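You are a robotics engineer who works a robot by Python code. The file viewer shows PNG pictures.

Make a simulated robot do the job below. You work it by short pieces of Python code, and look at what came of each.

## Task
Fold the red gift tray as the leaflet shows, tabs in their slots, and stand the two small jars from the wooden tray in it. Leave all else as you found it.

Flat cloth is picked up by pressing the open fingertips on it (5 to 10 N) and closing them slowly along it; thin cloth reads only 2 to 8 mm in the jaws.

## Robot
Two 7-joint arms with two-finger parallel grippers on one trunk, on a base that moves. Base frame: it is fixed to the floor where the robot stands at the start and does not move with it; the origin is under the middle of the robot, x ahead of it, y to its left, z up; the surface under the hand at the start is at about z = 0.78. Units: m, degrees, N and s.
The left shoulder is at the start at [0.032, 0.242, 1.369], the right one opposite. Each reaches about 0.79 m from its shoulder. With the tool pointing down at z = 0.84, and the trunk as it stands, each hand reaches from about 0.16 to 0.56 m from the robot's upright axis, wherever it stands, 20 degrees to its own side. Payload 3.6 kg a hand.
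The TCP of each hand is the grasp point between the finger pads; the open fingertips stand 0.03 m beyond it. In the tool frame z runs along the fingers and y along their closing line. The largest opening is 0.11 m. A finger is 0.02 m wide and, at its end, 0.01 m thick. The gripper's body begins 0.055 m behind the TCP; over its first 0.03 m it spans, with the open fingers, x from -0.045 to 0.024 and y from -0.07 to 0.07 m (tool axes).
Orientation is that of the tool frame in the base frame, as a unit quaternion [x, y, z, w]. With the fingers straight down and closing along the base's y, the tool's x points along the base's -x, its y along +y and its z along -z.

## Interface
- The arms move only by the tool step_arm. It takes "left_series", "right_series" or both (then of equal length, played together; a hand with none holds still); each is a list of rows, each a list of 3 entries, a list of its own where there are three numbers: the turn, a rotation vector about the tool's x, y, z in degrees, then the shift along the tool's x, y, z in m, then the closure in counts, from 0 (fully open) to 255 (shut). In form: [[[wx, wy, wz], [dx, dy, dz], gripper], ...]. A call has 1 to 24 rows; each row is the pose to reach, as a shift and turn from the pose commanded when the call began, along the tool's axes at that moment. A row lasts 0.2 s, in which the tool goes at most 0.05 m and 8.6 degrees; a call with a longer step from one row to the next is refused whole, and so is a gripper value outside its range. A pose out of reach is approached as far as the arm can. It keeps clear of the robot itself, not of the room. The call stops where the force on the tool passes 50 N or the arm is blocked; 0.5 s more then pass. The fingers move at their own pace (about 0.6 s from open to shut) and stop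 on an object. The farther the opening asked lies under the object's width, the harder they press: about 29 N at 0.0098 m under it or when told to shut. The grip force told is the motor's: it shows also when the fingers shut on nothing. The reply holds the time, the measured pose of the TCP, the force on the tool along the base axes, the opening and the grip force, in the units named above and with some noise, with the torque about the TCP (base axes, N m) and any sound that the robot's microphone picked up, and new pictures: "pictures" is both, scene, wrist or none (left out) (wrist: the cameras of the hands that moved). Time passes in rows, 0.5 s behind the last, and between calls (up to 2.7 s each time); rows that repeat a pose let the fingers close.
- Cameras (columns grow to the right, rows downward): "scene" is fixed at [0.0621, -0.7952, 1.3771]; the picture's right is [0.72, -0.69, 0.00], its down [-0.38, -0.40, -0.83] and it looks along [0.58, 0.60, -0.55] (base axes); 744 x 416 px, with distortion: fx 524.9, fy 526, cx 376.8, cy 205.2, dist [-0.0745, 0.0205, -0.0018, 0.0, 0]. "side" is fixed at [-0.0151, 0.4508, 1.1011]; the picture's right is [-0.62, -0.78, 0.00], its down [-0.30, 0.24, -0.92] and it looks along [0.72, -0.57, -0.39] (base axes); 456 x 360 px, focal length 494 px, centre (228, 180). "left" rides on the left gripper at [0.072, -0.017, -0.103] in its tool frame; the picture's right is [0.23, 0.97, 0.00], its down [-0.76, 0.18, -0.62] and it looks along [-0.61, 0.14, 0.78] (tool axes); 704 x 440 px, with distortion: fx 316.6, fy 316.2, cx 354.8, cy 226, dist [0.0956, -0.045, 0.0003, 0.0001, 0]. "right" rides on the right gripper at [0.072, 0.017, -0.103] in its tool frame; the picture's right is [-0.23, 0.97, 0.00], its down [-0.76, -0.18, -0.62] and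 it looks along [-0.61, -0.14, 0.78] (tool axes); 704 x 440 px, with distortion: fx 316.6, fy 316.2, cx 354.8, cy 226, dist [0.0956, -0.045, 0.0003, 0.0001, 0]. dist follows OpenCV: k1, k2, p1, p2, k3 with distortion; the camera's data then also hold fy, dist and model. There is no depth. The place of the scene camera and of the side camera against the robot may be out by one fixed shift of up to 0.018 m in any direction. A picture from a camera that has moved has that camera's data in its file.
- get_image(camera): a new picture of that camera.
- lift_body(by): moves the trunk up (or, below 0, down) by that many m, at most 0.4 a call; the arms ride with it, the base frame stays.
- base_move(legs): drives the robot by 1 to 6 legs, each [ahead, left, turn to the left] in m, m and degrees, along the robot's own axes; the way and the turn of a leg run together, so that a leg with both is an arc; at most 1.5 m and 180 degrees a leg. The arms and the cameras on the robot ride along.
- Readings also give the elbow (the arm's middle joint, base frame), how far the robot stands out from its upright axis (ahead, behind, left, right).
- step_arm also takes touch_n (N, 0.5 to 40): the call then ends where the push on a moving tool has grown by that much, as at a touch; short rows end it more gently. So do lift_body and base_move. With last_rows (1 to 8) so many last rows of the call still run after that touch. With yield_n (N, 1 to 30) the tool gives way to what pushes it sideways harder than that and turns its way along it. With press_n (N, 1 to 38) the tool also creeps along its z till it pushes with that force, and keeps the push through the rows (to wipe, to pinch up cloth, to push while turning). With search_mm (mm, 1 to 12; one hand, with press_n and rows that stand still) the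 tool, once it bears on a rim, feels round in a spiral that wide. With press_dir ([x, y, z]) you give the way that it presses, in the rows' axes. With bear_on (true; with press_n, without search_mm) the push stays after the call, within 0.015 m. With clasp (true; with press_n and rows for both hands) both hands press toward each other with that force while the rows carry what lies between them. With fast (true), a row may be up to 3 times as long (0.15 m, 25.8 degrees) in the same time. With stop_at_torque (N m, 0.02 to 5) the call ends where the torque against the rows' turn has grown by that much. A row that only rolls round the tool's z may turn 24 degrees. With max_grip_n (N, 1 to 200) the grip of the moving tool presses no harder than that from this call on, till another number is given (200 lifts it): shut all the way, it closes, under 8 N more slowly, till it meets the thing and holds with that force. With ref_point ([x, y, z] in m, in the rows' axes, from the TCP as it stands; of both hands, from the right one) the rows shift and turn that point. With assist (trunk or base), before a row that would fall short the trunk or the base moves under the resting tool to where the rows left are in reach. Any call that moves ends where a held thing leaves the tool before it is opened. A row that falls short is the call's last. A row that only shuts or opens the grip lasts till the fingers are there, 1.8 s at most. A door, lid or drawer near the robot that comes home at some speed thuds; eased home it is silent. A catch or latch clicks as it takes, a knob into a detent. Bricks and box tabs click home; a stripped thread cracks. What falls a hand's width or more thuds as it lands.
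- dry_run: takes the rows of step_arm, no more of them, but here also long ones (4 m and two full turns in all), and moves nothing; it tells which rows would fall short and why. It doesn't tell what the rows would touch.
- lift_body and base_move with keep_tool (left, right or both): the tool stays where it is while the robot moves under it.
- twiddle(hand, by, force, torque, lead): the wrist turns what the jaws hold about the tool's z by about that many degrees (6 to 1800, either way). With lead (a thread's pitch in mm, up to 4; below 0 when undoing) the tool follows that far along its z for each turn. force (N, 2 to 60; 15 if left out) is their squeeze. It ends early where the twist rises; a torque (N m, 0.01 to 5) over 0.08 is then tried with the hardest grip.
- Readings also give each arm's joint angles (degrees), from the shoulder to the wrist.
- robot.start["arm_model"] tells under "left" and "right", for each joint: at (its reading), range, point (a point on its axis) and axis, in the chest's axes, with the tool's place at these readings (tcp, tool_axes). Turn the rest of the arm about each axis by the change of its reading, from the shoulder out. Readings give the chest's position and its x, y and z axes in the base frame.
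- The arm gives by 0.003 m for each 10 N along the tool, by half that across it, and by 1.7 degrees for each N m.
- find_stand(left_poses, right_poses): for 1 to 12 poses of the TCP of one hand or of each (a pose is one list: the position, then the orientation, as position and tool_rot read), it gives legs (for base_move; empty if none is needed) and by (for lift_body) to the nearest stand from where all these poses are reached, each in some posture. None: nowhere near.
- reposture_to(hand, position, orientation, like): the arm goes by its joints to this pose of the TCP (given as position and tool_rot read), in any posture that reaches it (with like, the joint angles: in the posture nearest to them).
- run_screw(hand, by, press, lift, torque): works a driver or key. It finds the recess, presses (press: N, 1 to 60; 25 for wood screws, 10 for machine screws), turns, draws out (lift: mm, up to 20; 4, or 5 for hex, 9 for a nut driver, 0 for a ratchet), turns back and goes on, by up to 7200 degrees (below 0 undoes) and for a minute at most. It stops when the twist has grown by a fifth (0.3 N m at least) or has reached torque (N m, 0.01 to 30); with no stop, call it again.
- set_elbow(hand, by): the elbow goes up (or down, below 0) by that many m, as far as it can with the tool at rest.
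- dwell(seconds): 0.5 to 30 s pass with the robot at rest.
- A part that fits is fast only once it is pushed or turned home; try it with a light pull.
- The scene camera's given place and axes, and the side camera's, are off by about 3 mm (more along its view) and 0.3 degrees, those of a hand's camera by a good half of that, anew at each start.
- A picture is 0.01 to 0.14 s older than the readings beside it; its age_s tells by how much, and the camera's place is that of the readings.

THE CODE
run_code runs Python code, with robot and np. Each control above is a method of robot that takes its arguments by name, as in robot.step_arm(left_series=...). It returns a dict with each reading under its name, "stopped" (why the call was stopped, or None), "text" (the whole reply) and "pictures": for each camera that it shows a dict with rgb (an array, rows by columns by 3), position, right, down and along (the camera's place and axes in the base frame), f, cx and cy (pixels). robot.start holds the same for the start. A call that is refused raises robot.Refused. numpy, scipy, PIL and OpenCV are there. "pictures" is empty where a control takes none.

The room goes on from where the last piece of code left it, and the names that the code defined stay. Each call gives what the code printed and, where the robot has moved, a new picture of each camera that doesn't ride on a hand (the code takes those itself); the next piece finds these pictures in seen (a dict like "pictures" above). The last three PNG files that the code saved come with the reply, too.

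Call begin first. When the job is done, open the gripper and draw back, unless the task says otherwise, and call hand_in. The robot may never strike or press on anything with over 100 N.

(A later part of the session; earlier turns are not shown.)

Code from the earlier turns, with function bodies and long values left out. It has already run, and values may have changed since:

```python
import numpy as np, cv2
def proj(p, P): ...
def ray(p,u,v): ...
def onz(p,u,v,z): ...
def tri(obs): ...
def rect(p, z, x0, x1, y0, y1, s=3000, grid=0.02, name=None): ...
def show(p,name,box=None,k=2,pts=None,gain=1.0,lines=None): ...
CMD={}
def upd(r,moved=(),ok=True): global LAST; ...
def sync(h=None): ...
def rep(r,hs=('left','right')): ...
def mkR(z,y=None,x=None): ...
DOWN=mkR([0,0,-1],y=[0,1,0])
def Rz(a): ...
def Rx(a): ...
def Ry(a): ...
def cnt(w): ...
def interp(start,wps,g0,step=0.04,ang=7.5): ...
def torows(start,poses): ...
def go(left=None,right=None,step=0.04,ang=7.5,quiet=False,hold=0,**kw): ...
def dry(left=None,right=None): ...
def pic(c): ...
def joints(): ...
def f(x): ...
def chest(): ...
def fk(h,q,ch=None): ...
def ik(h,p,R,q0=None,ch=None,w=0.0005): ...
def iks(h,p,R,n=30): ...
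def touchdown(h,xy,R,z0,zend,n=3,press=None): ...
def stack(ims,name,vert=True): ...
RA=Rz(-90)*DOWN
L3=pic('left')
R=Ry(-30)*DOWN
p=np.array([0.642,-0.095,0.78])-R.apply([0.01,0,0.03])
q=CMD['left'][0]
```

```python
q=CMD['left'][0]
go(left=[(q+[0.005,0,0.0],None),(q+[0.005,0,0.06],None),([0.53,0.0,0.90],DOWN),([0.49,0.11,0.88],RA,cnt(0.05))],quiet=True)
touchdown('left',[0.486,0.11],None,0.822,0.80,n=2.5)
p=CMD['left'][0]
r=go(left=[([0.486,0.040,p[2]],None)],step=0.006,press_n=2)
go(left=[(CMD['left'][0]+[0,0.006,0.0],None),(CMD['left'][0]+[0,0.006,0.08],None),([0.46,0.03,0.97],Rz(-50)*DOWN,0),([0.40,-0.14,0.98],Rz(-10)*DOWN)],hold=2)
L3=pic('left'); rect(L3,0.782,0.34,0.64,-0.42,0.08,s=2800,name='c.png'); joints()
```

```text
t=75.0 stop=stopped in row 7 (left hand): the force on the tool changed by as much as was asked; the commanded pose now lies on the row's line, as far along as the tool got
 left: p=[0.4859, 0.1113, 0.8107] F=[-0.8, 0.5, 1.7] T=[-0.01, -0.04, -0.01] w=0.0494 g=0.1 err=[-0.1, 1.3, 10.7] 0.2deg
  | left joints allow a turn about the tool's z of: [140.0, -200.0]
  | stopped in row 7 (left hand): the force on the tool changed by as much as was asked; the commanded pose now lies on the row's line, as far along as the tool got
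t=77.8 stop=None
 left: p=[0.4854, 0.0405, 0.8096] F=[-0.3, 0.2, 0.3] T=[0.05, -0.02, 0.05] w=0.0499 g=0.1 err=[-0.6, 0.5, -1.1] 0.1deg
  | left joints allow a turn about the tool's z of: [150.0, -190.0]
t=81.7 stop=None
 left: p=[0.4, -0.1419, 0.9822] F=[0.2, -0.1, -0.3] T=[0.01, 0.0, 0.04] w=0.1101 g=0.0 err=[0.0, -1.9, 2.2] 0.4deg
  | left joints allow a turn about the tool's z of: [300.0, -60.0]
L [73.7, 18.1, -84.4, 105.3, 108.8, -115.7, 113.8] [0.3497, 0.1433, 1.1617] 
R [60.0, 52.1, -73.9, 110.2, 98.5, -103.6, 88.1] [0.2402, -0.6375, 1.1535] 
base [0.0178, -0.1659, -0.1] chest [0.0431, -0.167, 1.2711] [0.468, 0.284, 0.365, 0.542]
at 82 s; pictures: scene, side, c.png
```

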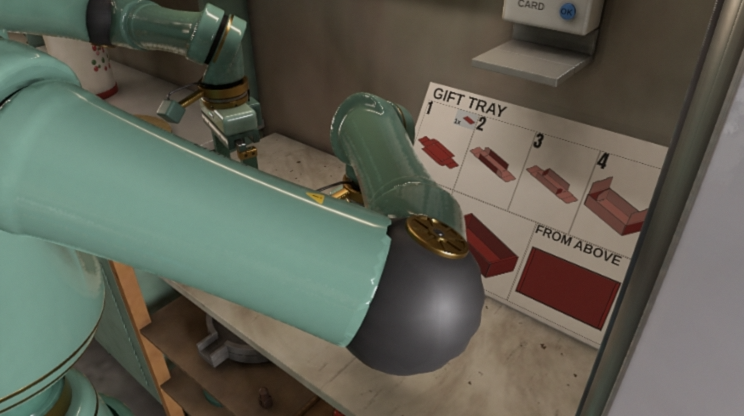

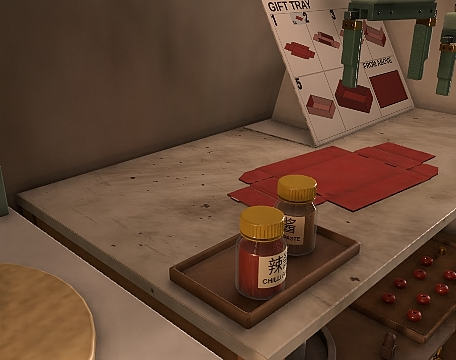

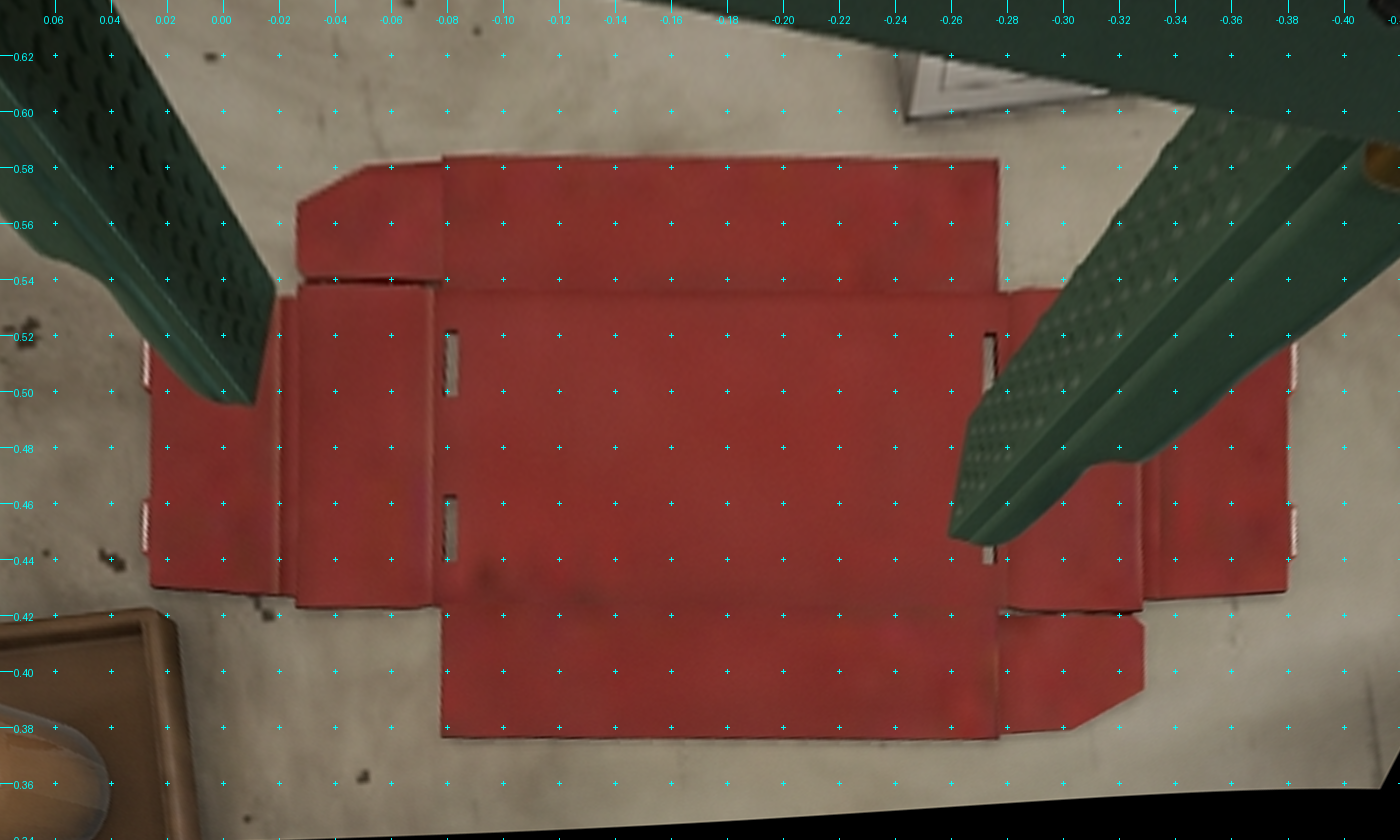

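```python
BC=np.array([0.4797,-0.1777,0.78]); BA=-0.2
def B(a,b,z=0): return BC+Rz(BA).apply([a,b,z])
def at(P,R,pt): return np.array(P,float)-R.apply(pt)
def vdir(h,d): return CMD[h][1].inv().apply(d).tolist()
RH=Rx(-35)*Rz(-90)*DOWN
ph=at(B(0,0.045,0.002),RH,[0.01,0,0.03])
RL=Ry(-3)*Rz(90)*DOWN; wl=0.07
pl=at(B(-0.109,-0.018,0),RL,[0,wl/2,0.03])
print(ph,ik('left',ph,RH),pl,ik('right',pl,RL))
go(left=[(ph+[0,0.01,0.08],RH,cnt(0.012)),(ph+[0,0,0.015],RH)],hold=1)
go(left=[(ph+[0,0,-0.008],None)],step=0.002,touch_n=3)
go(left=[(None,None)],hold=6,press_n=20,press_dir=vdir('left',[0,0,-1]),bear_on=True)
dry(right=[(pl+[0,-0.05,0.08],RL),(pl+[0,0,0.02],RL),(pl,RL),(pl+[0.075,0,0.03],RL)])
show(pic('left'),'a.png')
```

```text
[ 0.47985708 -0.1236845   0.81231033] (array([ 45.,  21., -65.,  71.,  93., -66., -40.]), 0.0, 0.0, array([0.266, 0.163, 1.048])) [ 0.40401979 -0.19531941  0.81179064] (array([ 56.,  15., -90.,  87.,  77., -93.,  14.]), 0.0, 0.0, array([ 0.303, -0.46 ,  1.076]))
t=85.1 stop=None
 left: p=[0.4793, -0.123, 0.8252] F=[0.3, 0.8, -0.2] T=[-0.02, -0.03, 0.01] w=0.0124 g=0.0 err=[-0.6, 0.7, -2.1] 0.6deg
  | left joints allow a turn about the tool's z of: [130.0, -210.0]
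t=87.4 stop=stopped in row 9 (left hand): the force on the tool changed by as much as was asked; the commanded pose now lies on the row's line, as far along as the tool got
 left: p=[0.4795, -0.1245, 0.8129] F=[-0.2, -2.0, 1.8] T=[0.02, 0.0, 0.0] w=0.0125 g=0.2 err=[-0.4, -0.8, 8.6] 0.6deg
  | left joints allow a turn about the tool's z of: [130.0, -210.0]
  | stopped in row 9 (left hand): the force on the tool changed by as much as was asked; the commanded pose now lies on the row's line, as far along as the tool got
t=88.9 stop=None
 left: p=[0.4795, -0.1242, 0.8124] F=[-0.8, 2.2, 19.2] T=[-0.11, 0.04, -0.03] w=0.0125 g=0.5 err=[0.0, 0.3, -0.5] 0.6deg
  | left joints allow a turn about the tool's z of: [130.0, -210.0]
every row is in reach
at 89 s; pictures: scene, side, a.png
```

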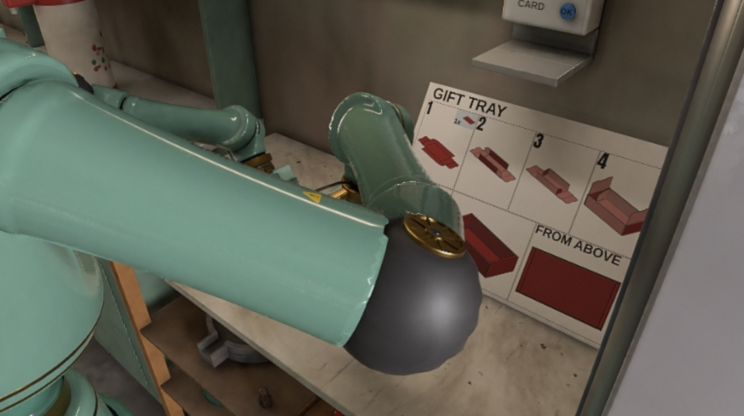

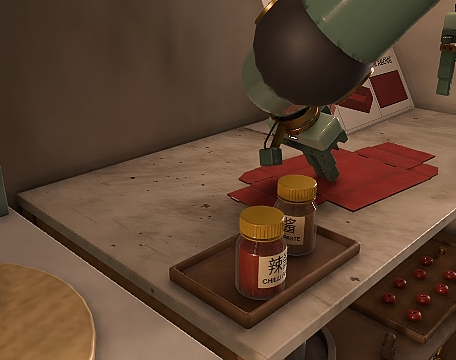

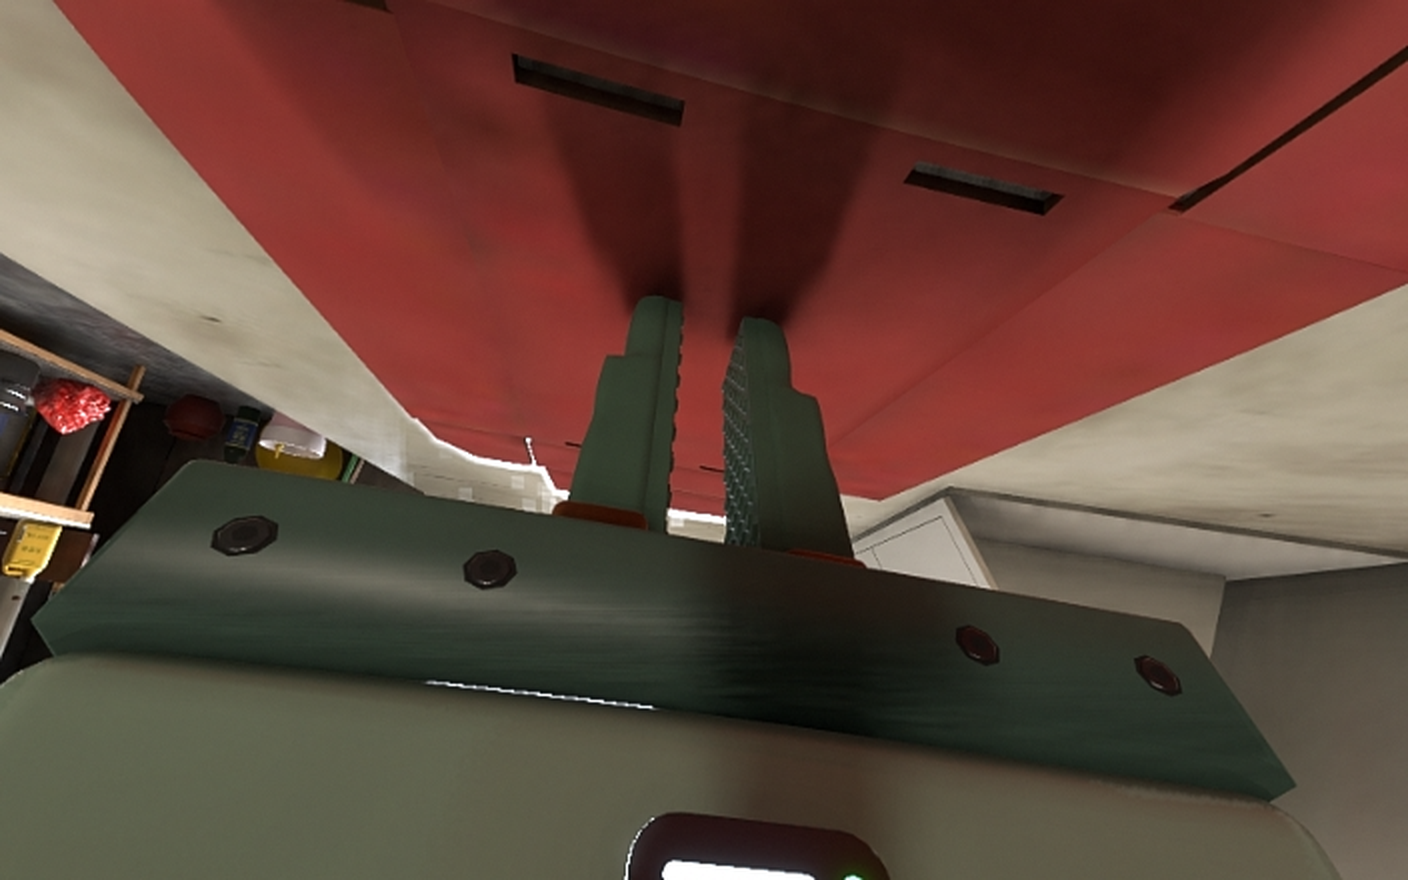

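```python
go(right=[([0.41,-0.30,0.90],RL,cnt(wl)),(pl+[0,0,0.04],RL),(pl+[0,0,0.012],RL)],hold=1)
go(right=[(pl+[0,0,-0.008],None)],step=0.002,touch_n=2.5)
r=robot.dwell(seconds=0.6); upd(r); rep(r)
p=CMD['right'][0]
r=go(right=[(p+[0.012,0,0],None)],step=0.001,touch_n=3.5)
r=robot.dwell(seconds=0.6); upd(r); rep(r)
def two(name='a.png',k=1.5,boxL=(0,0,704,330),boxR=(0,0,704,330)):
    global PL,PR
    PL=pic('left');PR=pic('right')
    stack([show(PL,None,box=boxL,k=k).rotate(180),show(PR,None,box=boxR,k=k).rotate(180)],name)
two(k=2)
```

```text
t=93.4 stop=None
 right: p=[0.4001, -0.1927, 0.8276] F=[0.0, -0.1, -0.4] T=[-0.02, 0.03, 0.02] w=0.0699 g=0.0 err=[-3.9, 2.6, 3.8] 0.4deg
  | right joints allow a turn about the tool's z of: [180.0, -190.0]
t=95.5 stop=stopped in row 8 (right hand): the force on the tool changed by as much as was asked; the commanded pose now lies on the row's line, as far along as the tool got
 right: p=[0.3998, -0.1944, 0.8123] F=[0.5, 0.2, -0.1] T=[0.01, 0.0, 0.01] w=0.0699 g=0.0 err=[-4.2, 0.9, 8.5] 0.4deg
  | right joints allow a turn about the tool's z of: [180.0, -190.0]
  | stopped in row 8 (right hand): the force on the tool changed by as much as was asked; the commanded pose now lies on the row's line, as far along as the tool got
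t=96.1 stop=None
 left: p=[0.4795, -0.1243, 0.8124] F=[-1.8, 2.7, 19.3] T=[-0.12, 0.07, -0.02] w=0.0125 g=0.5 err=[0.0, -0.1, 0.0] 0.0deg
 right: p=[0.3998, -0.1944, 0.8123] F=[0.1, 0.0, -0.1] T=[0.03, 0.01, 0.02] w=0.0699 g=0.1 err=[0.0, 0.0, 0.0] 0.0deg
t=98.7 stop=stopped in row 10 (right hand): the force on the tool changed by as much as was asked; the commanded pose now lies on the row's line, as far along as the tool got
 right: p=[0.408, -0.1925, 0.8129] F=[0.4, 0.3, 2.1] T=[-0.02, 0.04, 0.01] w=0.0699 g=0.0 err=[-3.8, 1.9, 0.6] 0.1deg
  | right joints allow a turn about the tool's z of: [180.0, -180.0]
  | stopped in row 10 (right hand): the force on the tool changed by as much as was asked; the commanded pose now lies on the row's line, as far along as the tool got
t=99.2 stop=None
 left: p=[0.4793, -0.1245, 0.8124] F=[-3.1, 2.6, 21.5] T=[-0.11, 0.08, -0.03] w=0.0125 g=0.4 err=[-0.2, -0.3, 0.0] 0.3deg
 right: p=[0.408, -0.1925, 0.8129] F=[0.7, -0.4, 1.8] T=[-0.01, 0.06, 0.0] w=0.0698 g=0.1 err=[0.0, 0.0, 0.0] 0.2deg
at 99 s; pictures: scene, side, a.png
```

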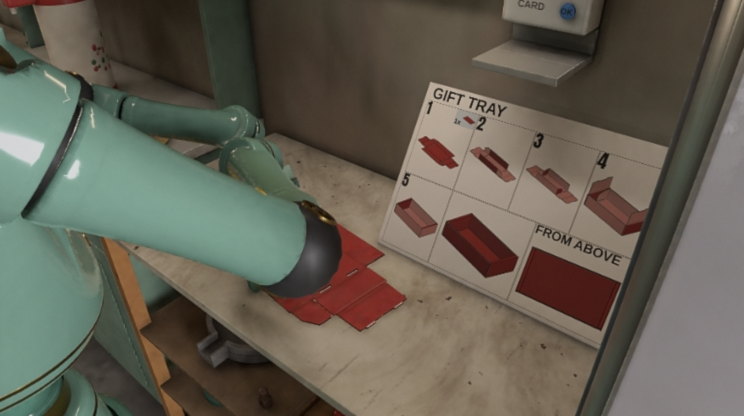

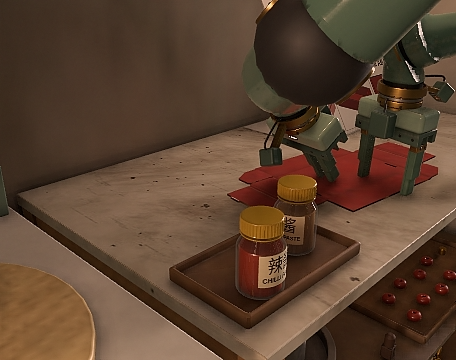

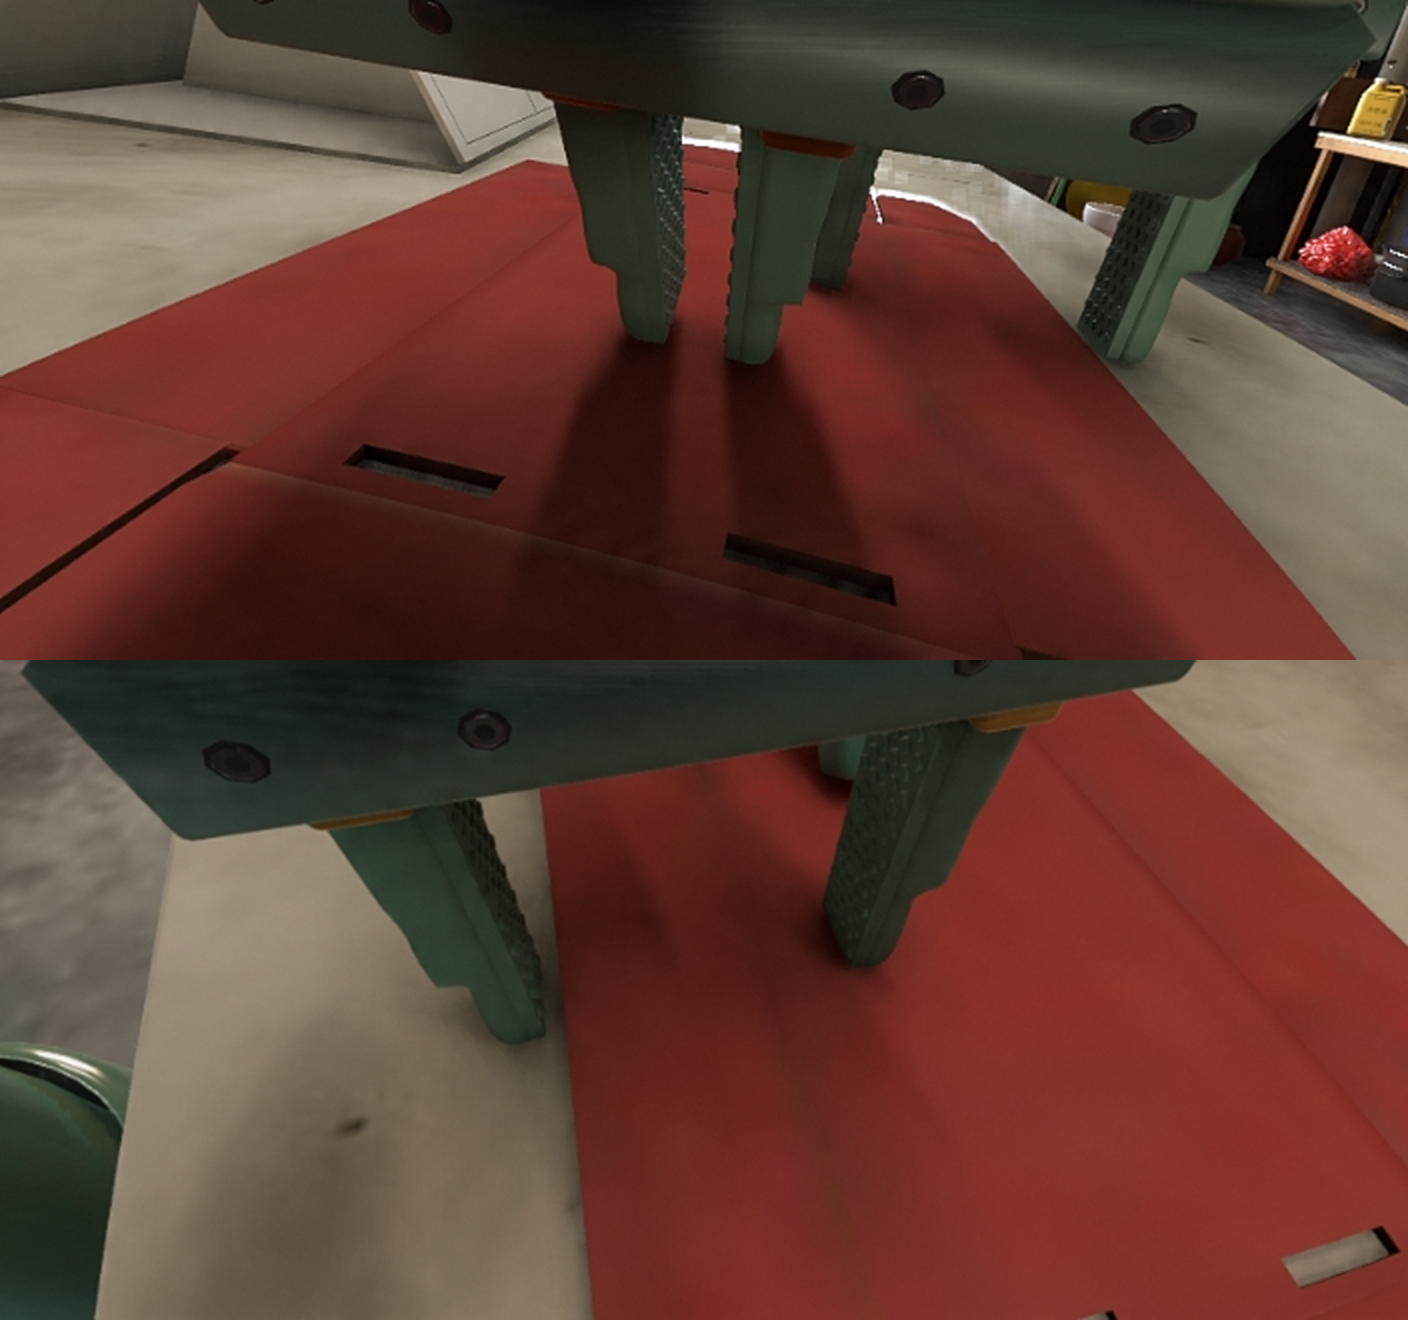

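```python
r=go(right=[(None,None)],hold=6,press_n=6,press_dir=vdir('right',[1,0,0]))
rep(r,['left'])
p=CMD['right'][0].copy(); P0=p.copy(); Lw=0.047
arc=lambda th:P0+np.array([Lw*(1-np.cos(np.radians(th))),0,Lw*np.sin(np.radians(th))])
r=go(right=[(arc(t),None) for t in np.arange(1.5,15.1,1.5)],press_n=6,press_dir=vdir('right',[1,0,0]))
rep(r,['left'])
two(k=1.6)
```

```text
t=101.0 stop=None
 right: p=[0.4114, -0.1911, 0.8123] F=[-5.4, -1.0, 1.1] T=[-0.08, 0.17, 0.01] w=0.0709 g=2.8 err=[3.4, 1.4, -0.6] 0.3deg
  | right joints allow a turn about the tool's z of: [180.0, -180.0]
t=101.0 stop=None
 left: p=[0.4793, -0.1245, 0.8124] F=[-1.8, 1.6, 20.5] T=[-0.11, 0.07, -0.02] w=0.0125 g=0.3 err=[-0.2, -0.3, 0.0] 0.2deg
  | right joints allow a turn about the tool's z of: [180.0, -180.0]
t=103.5 stop=None
 right: p=[0.425, -0.192, 0.824] F=[0.2, 0.2, 0.8] T=[0.02, 0.01, 0.02] w=0.07 g=0.1 err=[12.0, -0.9, -0.5] 0.4deg
  | right joints allow a turn about the tool's z of: [180.0, -180.0]
t=103.5 stop=None
 left: p=[0.4796, -0.1245, 0.8124] F=[-2.4, 1.6, 20.6] T=[-0.15, 0.09, 0.01] w=0.0125 g=0.0 err=[0.1, -0.3, 0.0] 0.4deg
  | right joints allow a turn about the tool's z of: [180.0, -180.0]
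at 104 s; pictures: scene, side, a.png
```

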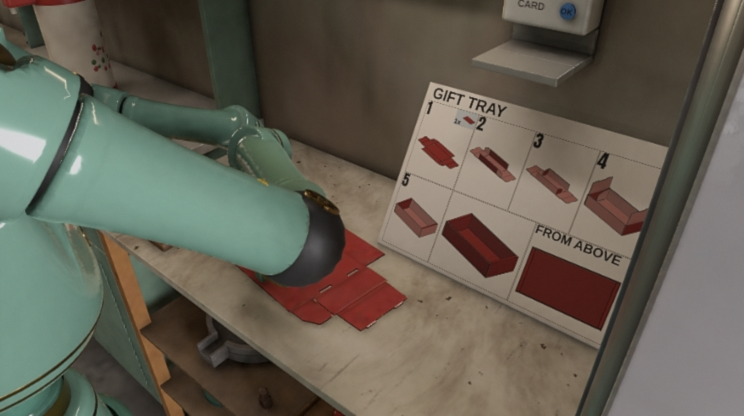

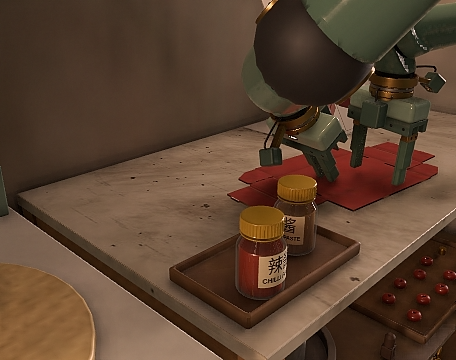

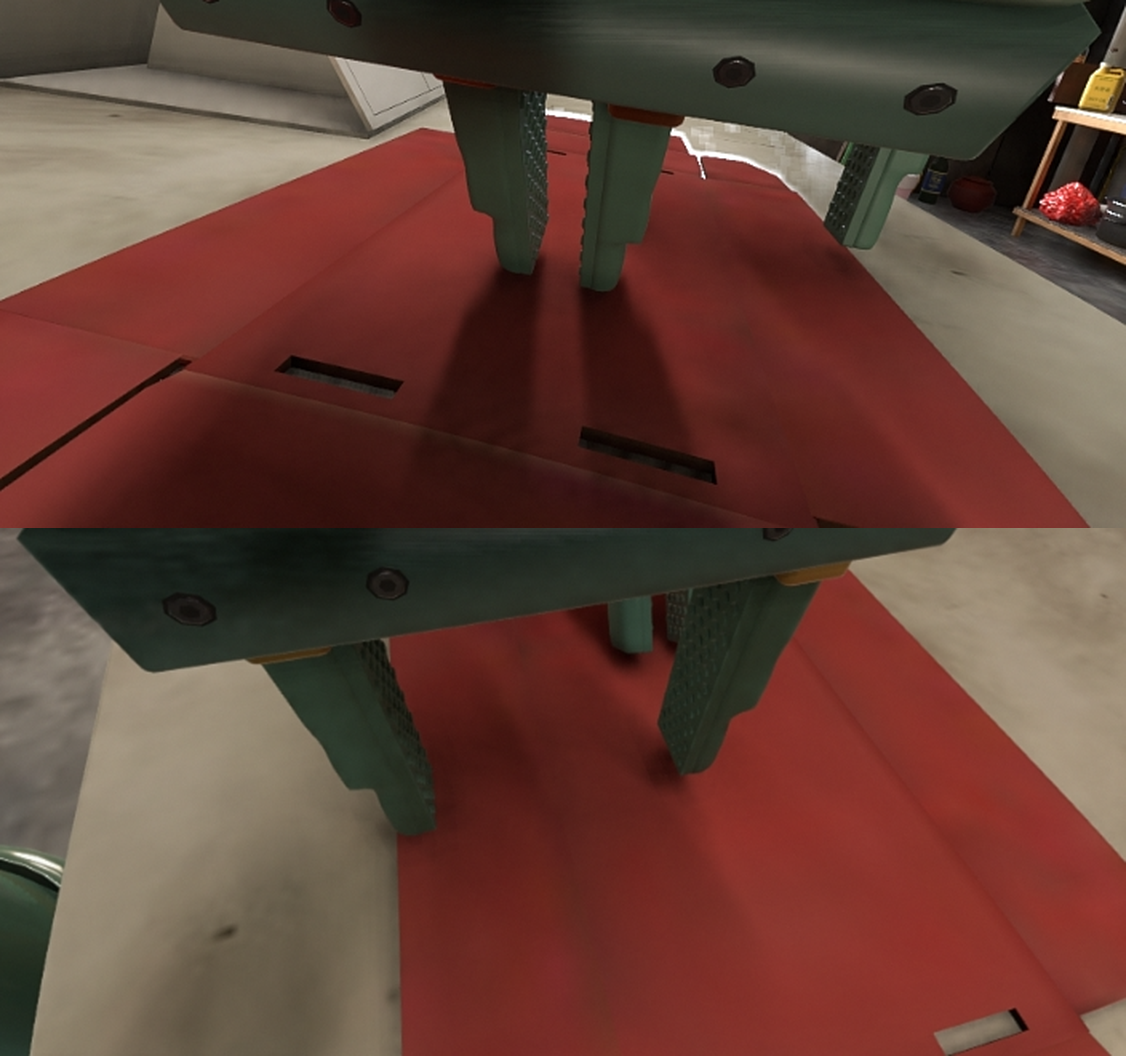

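```python
def F(h='right',s=0.6):
    r=robot.dwell(seconds=s); upd(r)
    print(' ',h,np.round(r[h+'_position'],4).tolist(),'F',r[h+'_force'],'T',r[h+'_wrist_torque'],'w',r[h+'_grip_width'],'| other F',r[('left' if h=='right' else 'right')+'_force'])
    return r
go(right=[([0.406,-0.192,0.822],RL)],quiet=True)
go(right=[([0.406,-0.192,0.805],None)],step=0.002,touch_n=2.5,quiet=True)
go(right=[(None,None)],hold=3,press_n=3,quiet=True); F()
r=go(right=[(None,None)],hold=9,press_n=11,press_dir=vdir('right',[1,0,0]),quiet=True); F()
ims=[]
for i in range(4):
    go(right=[(CMD['right'][0]+[0.0001*i,0,0.0015],None)],quiet=True); F()
    ims.append(show(pic('left'),None,box=(90,110,230,230),k=5).rotate(180))
stack(ims[:2],'a.png',vert=False);stack(ims[2:],'b.png',vert=False)
```

```text
t=106.2 stop=stopped in row 7 (right hand): the force on the tool changed by as much as was asked; the commanded pose now lies on the row's line, as far along as the tool got
 right: p=[0.4037, -0.192, 0.8128] F=[-0.5, -0.4, 0.0] T=[0.0, -0.02, 0.04] w=0.07 g=0.0 err=[-2.3, 0.0, 7.8] 0.4deg
  | right joints allow a turn about the tool's z of: [180.0, -190.0]
  | stopped in row 7 (right hand): the force on the tool changed by as much as was asked; the commanded pose now lies on the row's line, as far along as the tool got
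  right [0.4038, -0.1922, 0.8125] F [0.3, 0.9, 3.6] T [0.0, 0.17, -0.07] w 0.0699 | other F [-1.0, 2.4, 21.0]
  right [0.4137, -0.1919, 0.8117] F [-9.9, -2.4, 3.3] T [-0.04, 0.5, 0.06] w 0.0719 | other F [0.3, 2.4, 19.2]
  right [0.4136, -0.1919, 0.8118] F [-10.3, -2.1, 3.6] T [-0.04, 0.41, 0.12] w 0.0715 | other F [-1.0, 2.3, 19.3]
  right [0.4139, -0.1931, 0.8142] F [-5.5, -1.5, -0.6] T [-0.04, 0.11, 0.08] w 0.0709 | other F [-1.1, 3.2, 19.4]
  right [0.4137, -0.1933, 0.8146] F [-5.7, -2.3, -1.3] T [-0.08, 0.14, 0.05] w 0.071 | other F [-1.4, 3.2, 20.6]
  right [0.4143, -0.1928, 0.8162] F [-6.1, -1.6, -2.4] T [-0.07, 0.15, 0.05] w 0.0709 | other F [-1.1, 2.5, 20.3]
at 115 s; pictures: scene, side, a.png, b.png
```

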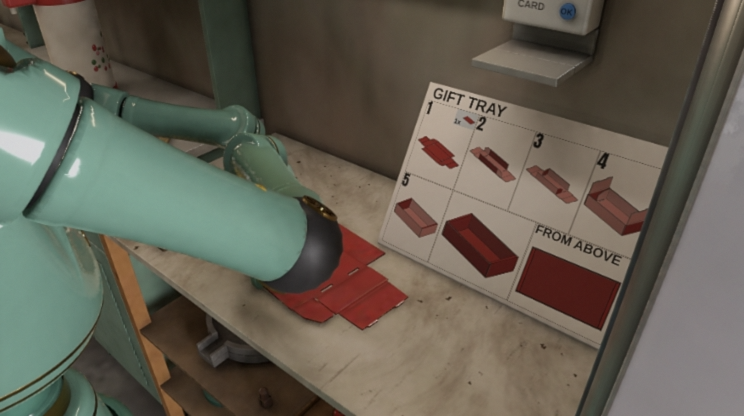

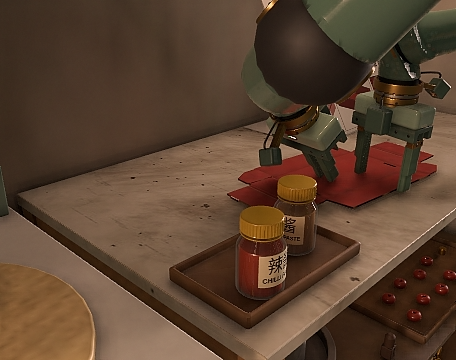

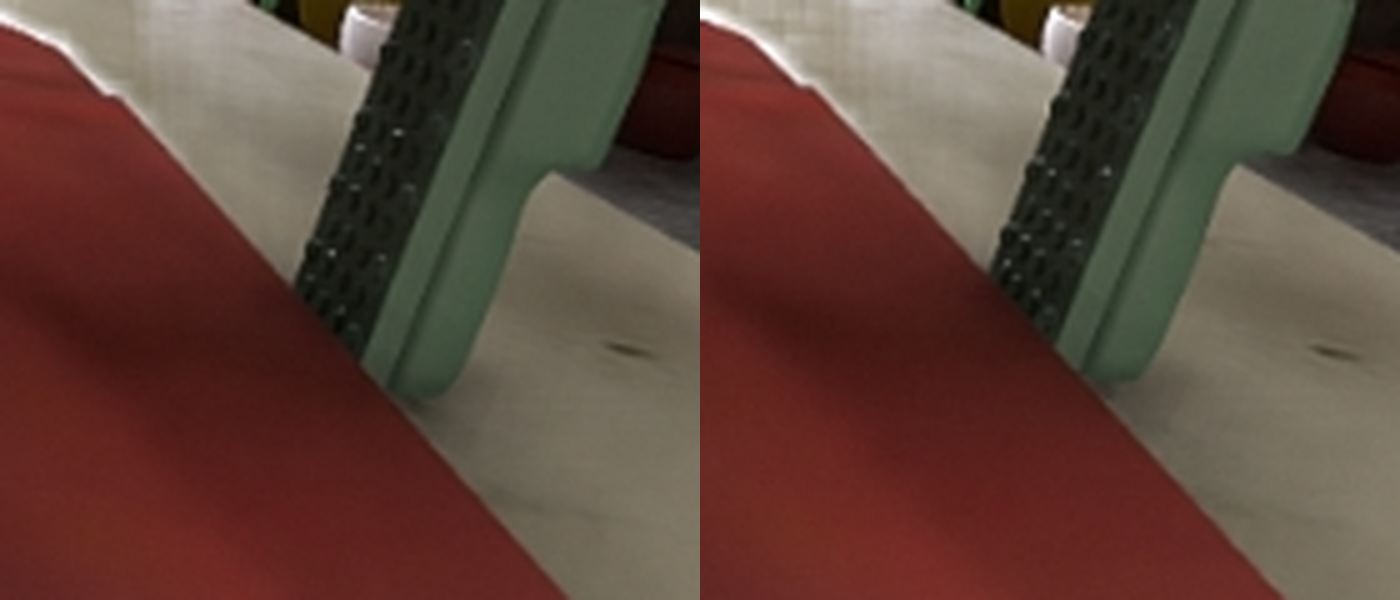

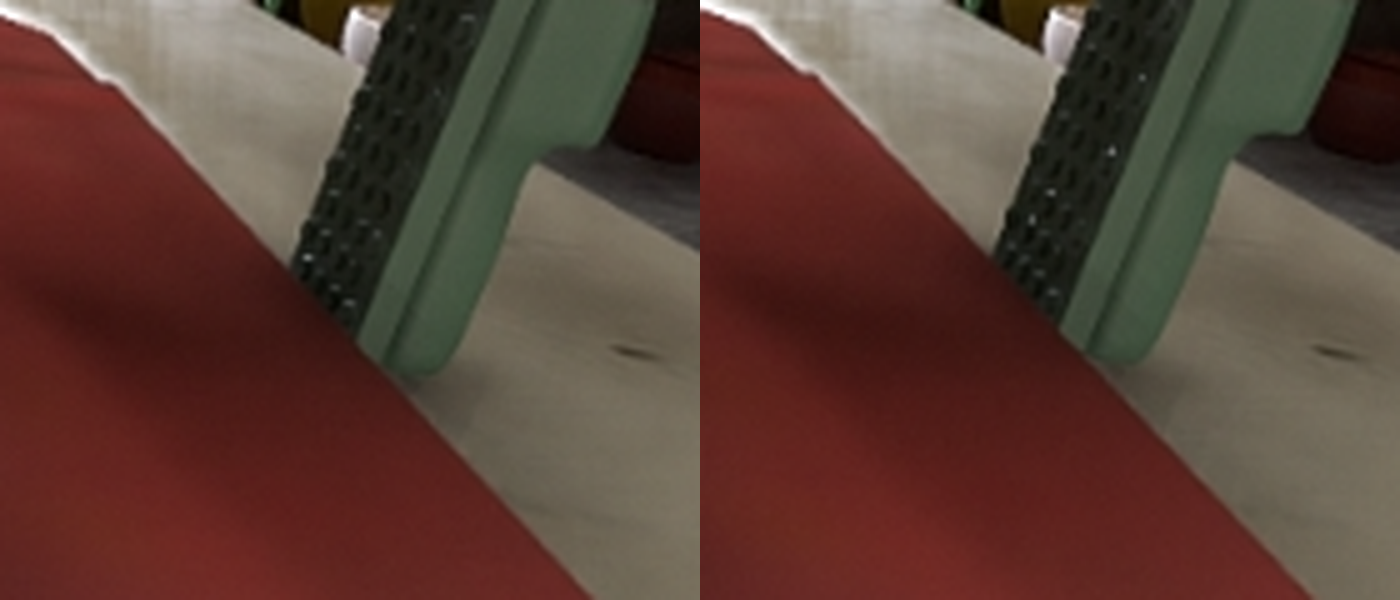

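```python
sync('left')
go(left=[(None,None)],hold=4,press_n=33,press_dir=vdir('left',[0,0,-1]),bear_on=True,quiet=True); F()
go(right=[(CMD['right'][0]+[0.0015,0,0.0],None)],quiet=True); F()
for i in range(4):
    go(right=[(CMD['right'][0]+[0.0005+0.0001*i,0,0.002],None)],quiet=True); F()
two(k=1.6)
```

```text
right [0.4142, -0.1927, 0.8166] F [-4.4, -2.7, -1.6] T [-0.07, 0.13, 0.07] w 0.0708 | other F [-1.2, 6.1, 32.3]
  right [0.4148, -0.1928, 0.8164] F [-7.6, -2.8, -1.0] T [-0.12, 0.2, 0.11] w 0.0714 | other F [-1.9, 5.1, 30.7]
  right [0.4134, -0.1941, 0.8162] F [-8.6, -2.2, -2.1] T [-0.08, 0.2, 0.14] w 0.0714 | other F [-0.9, 4.9, 31.6]
  right [0.4155, -0.1934, 0.8206] F [-10.8, -4.0, -2.5] T [-0.11, 0.21, 0.18] w 0.0714 | other F [-1.9, 4.8, 31.0]
  right [0.4158, -0.193, 0.8214] F [-9.7, -2.0, -1.4] T [-0.07, 0.19, 0.11] w 0.0715 | other F [0.1, 4.1, 32.1]
  right [0.4169, -0.1937, 0.8241] F [-11.4, -3.0, -2.1] T [-0.16, 0.26, 0.14] w 0.0721 | other F [1.0, 3.4, 32.5]
at 123 s; pictures: scene, side, a.png
```

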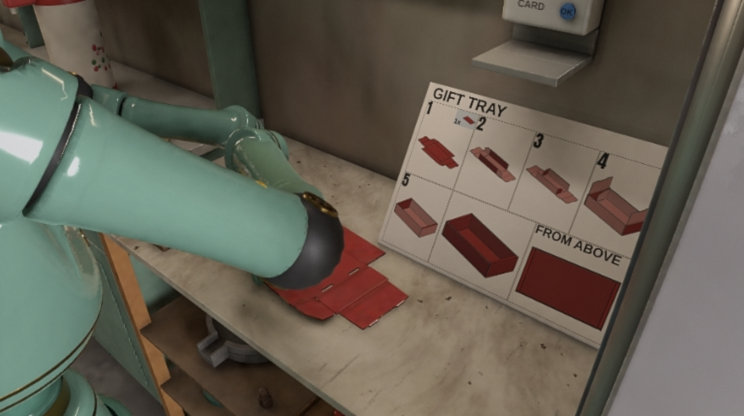

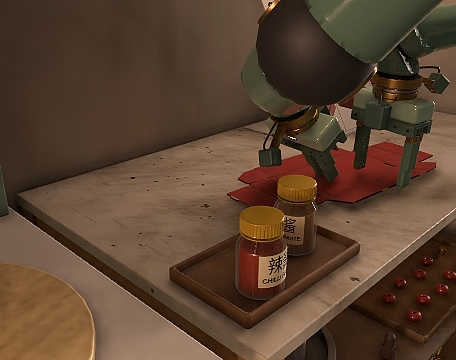

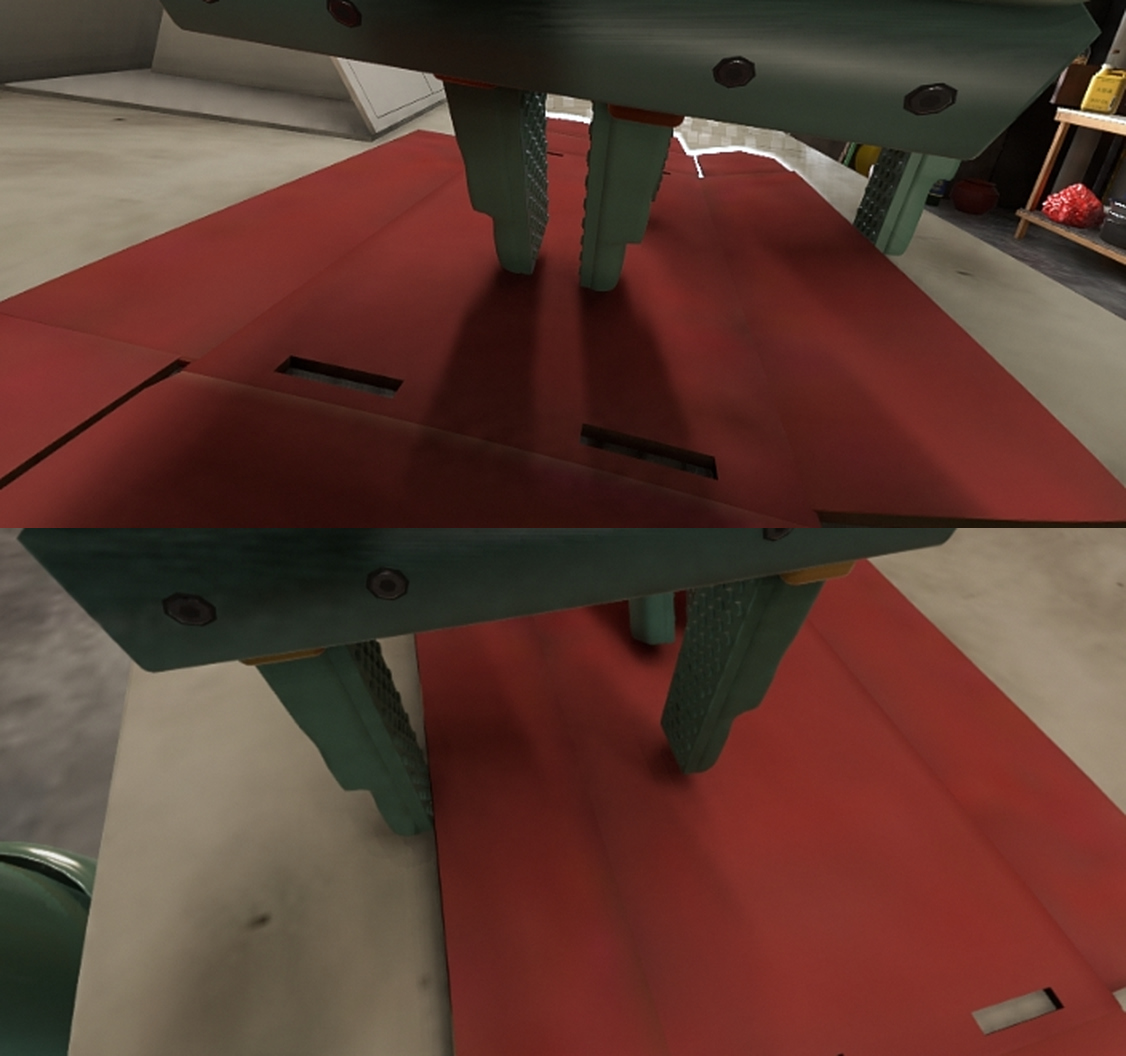

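```python
def darc(t0,t1,L=0.047): return np.array([L*(np.cos(np.radians(t0))-np.cos(np.radians(t1))),0,L*(np.sin(np.radians(t1))-np.sin(np.radians(t0)))])
th=14
for t in (19,24,30,36,43):
    go(right=[(CMD['right'][0]+darc(th,t),None)],step=0.002,quiet=True); th=t; r=F()
    if abs(r['right_force'][0])>16: break
two(k=1.6)
```

```text
right [0.4182, -0.1934, 0.8288] F [-8.4, -3.5, -2.5] T [-0.12, 0.22, 0.13] w 0.0718 | other F [0.9, 2.9, 32.8]
  right [0.4204, -0.193, 0.8308] F [-9.5, -3.0, -2.7] T [-0.08, 0.25, 0.13] w 0.0715 | other F [-0.5, 3.6, 32.0]
  right [0.4224, -0.1924, 0.8366] F [-8.7, -3.0, -0.3] T [-0.15, 0.25, 0.14] w 0.0716 | other F [-0.2, 3.9, 32.3]
  right [0.4248, -0.1928, 0.8414] F [-7.8, -4.5, 0.6] T [-0.14, 0.28, 0.2] w 0.0715 | other F [0.1, 3.7, 32.1]
  right [0.4283, -0.1927, 0.8449] F [-7.6, -2.8, 1.4] T [-0.1, 0.31, 0.11] w 0.0714 | other F [0.8, 3.2, 32.0]
at 130 s; pictures: scene, side, a.png
```

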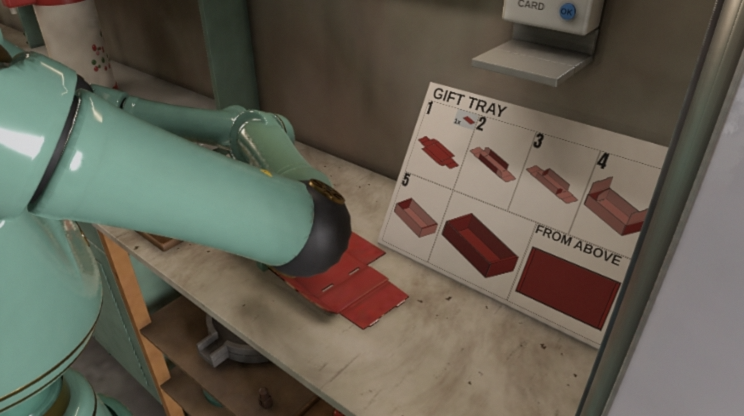

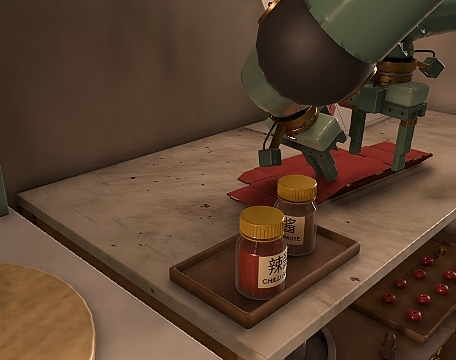

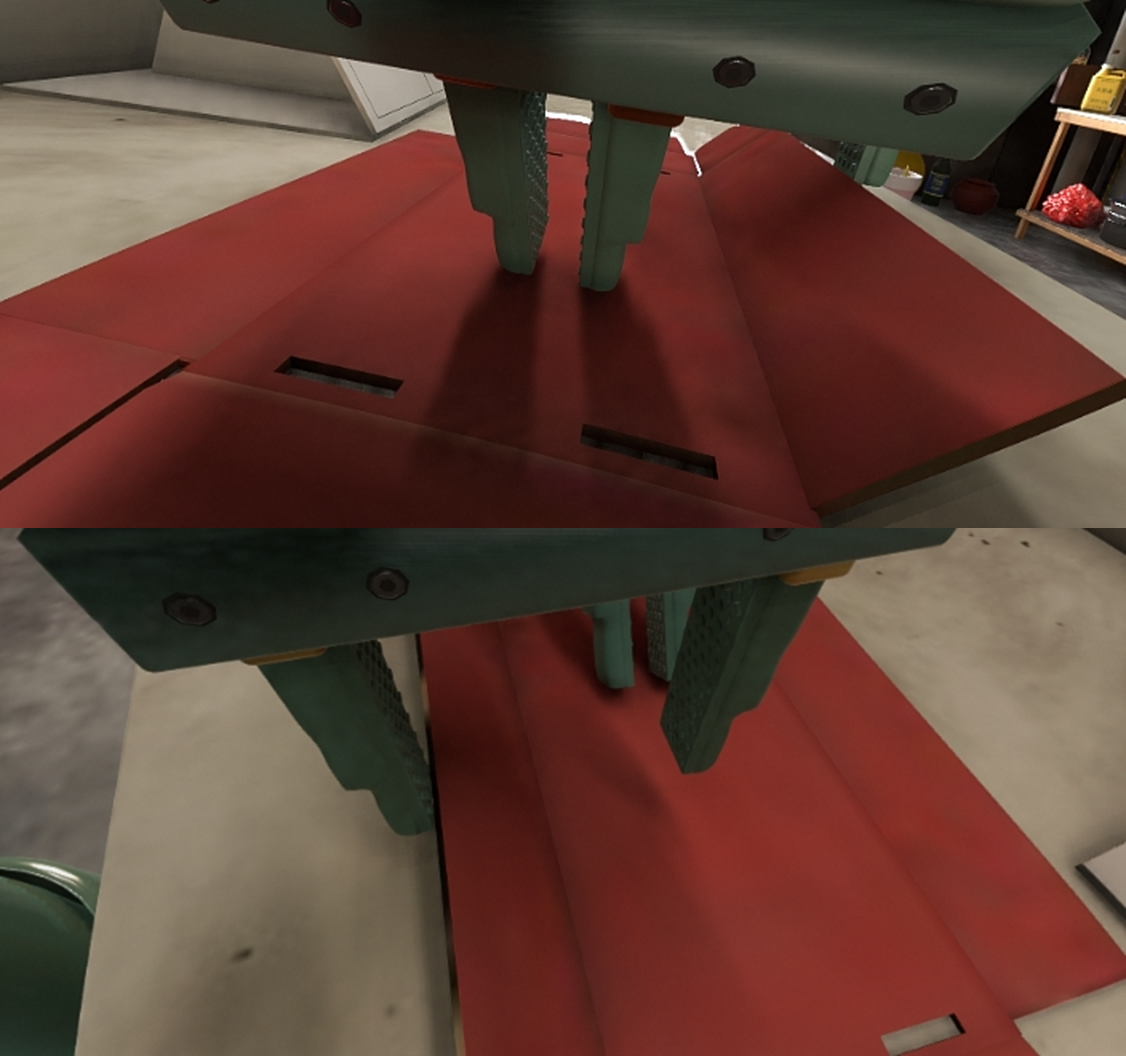

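```python
p43=CMD['right'][0].copy()
for dx in (0.008,0.018,0.028,0.036,0.044):
    go(right=[(p43+[dx,0,0.001],None)],step=0.002,quiet=True); r=F()
    if abs(r['right_force'][0])>18: break
a=show(pic('left'),None,box=(0,0,704,330),k=1.6).rotate(180)
go(right=[(p43+[0.012,0,0.0],None)],step=0.004,quiet=True); r=F(s=1)
PL=pic('left'); b=show(PL,None,box=(0,0,704,330),k=1.6).rotate(180)
stack([a,b],'a.png')
```

```text
right [0.4353, -0.1929, 0.8501] F [-10.9, -3.5, 5.9] T [0.0, 0.55, 0.16] w 0.0719 | other F [2.0, 2.6, 31.0]
  right [0.4471, -0.1914, 0.8496] F [-6.1, -0.2, 4.1] T [0.03, 0.31, 0.07] w 0.0708 | other F [1.0, 3.2, 32.0]
  right [0.4583, -0.1916, 0.8503] F [-5.1, 0.1, 1.7] T [0.04, 0.18, 0.01] w 0.0706 | other F [0.2, 3.9, 32.1]
  right [0.4656, -0.191, 0.8485] F [-4.6, 0.4, 2.4] T [0.05, 0.21, 0.0] w 0.0708 | other F [1.1, 3.1, 31.9]
  right [0.4732, -0.192, 0.8478] F [-5.9, 0.7, -0.5] T [0.01, 0.16, 0.04] w 0.0713 | other F [1.1, 3.4, 31.6]
  right [0.4448, -0.1923, 0.8472] F [0.7, -0.5, -0.2] T [-0.04, 0.0, -0.01] w 0.0701 | other F [-0.3, 4.1, 33.9]
at 142 s; pictures: scene, side, a.png
```

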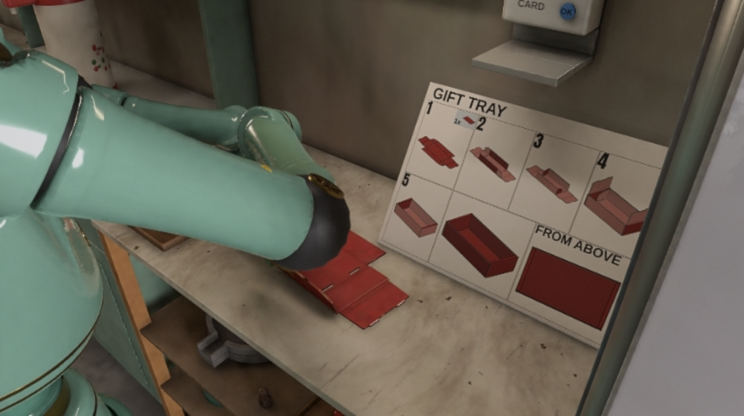

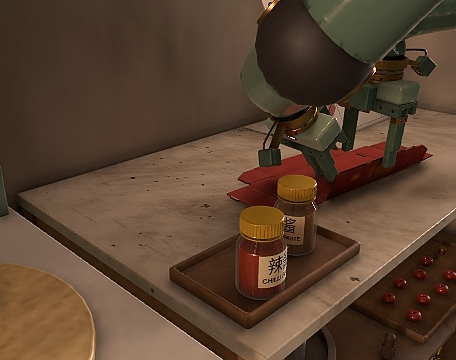

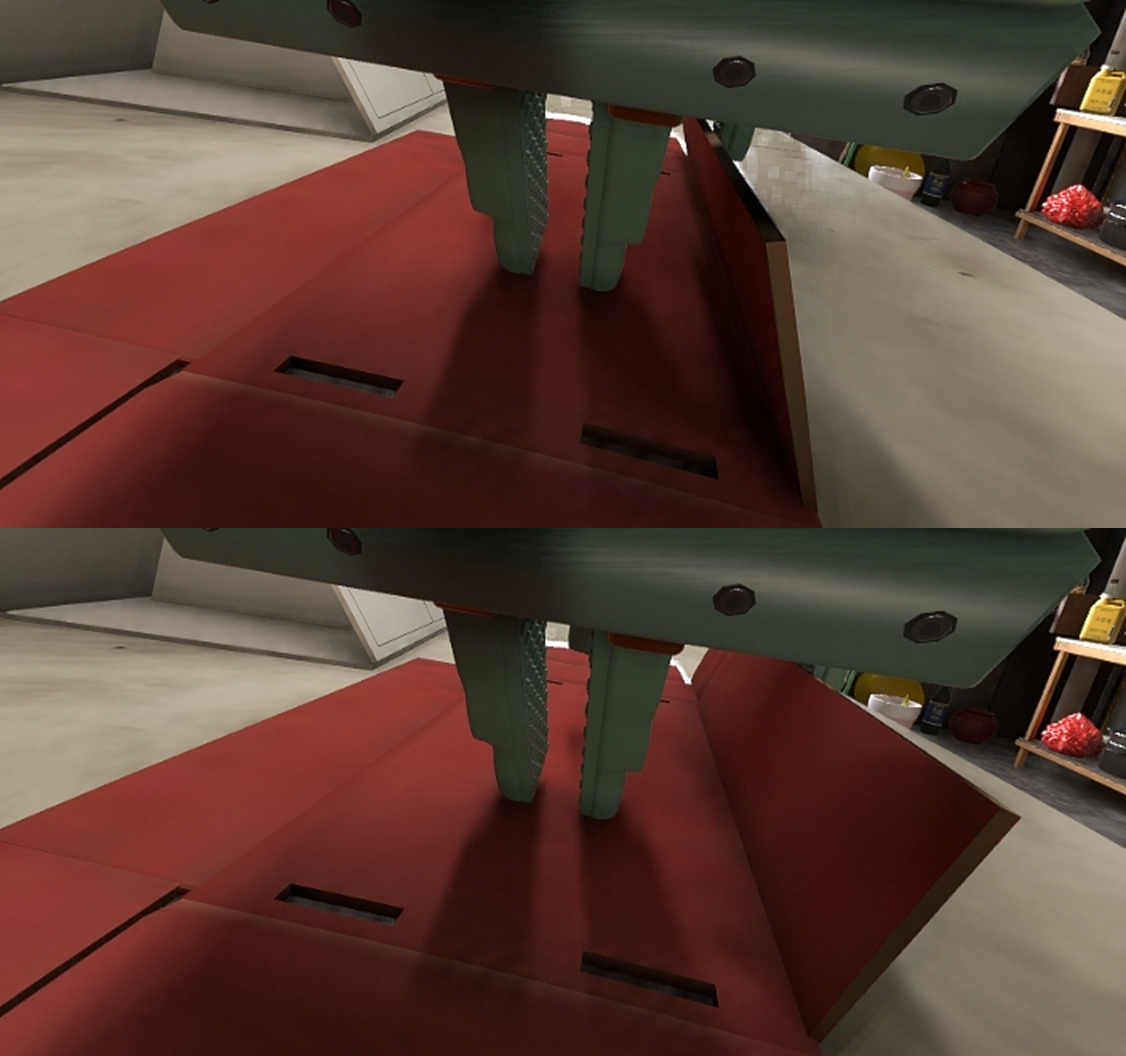

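```python
def onplane(p,u,v,P0,n):
    d=ray(p,u,v); n=np.array(n,float); return p['position']+d*((np.array(P0)-p['position'])@n)/(d@n)
def un(x,y,k=1.6,box=(0,0,704,330)): return box[2]-x/k-0.5, box[3]-y/k-0.5
c=onz(PL,*un(806,503),0.782); print(c)
for xy in ((766,240),(1003,806-528)):
    P=onplane(PL,*un(*xy),c,[-0.02,1,0]); d=P-c; print(P,np.linalg.norm(d),np.degrees(np.arctan2(d[2],-d[0])))
```

```text
[ 0.42689603 -0.07930871  0.782     ]
[ 0.44241136 -0.07899841  0.82558805] 0.046268132577595406 109.59338103718426
[ 0.41204578 -0.07960572  0.82630241] 0.04672603222000657 71.4687521887971
at 142 s; pictures: none, as the robot has not moved
```

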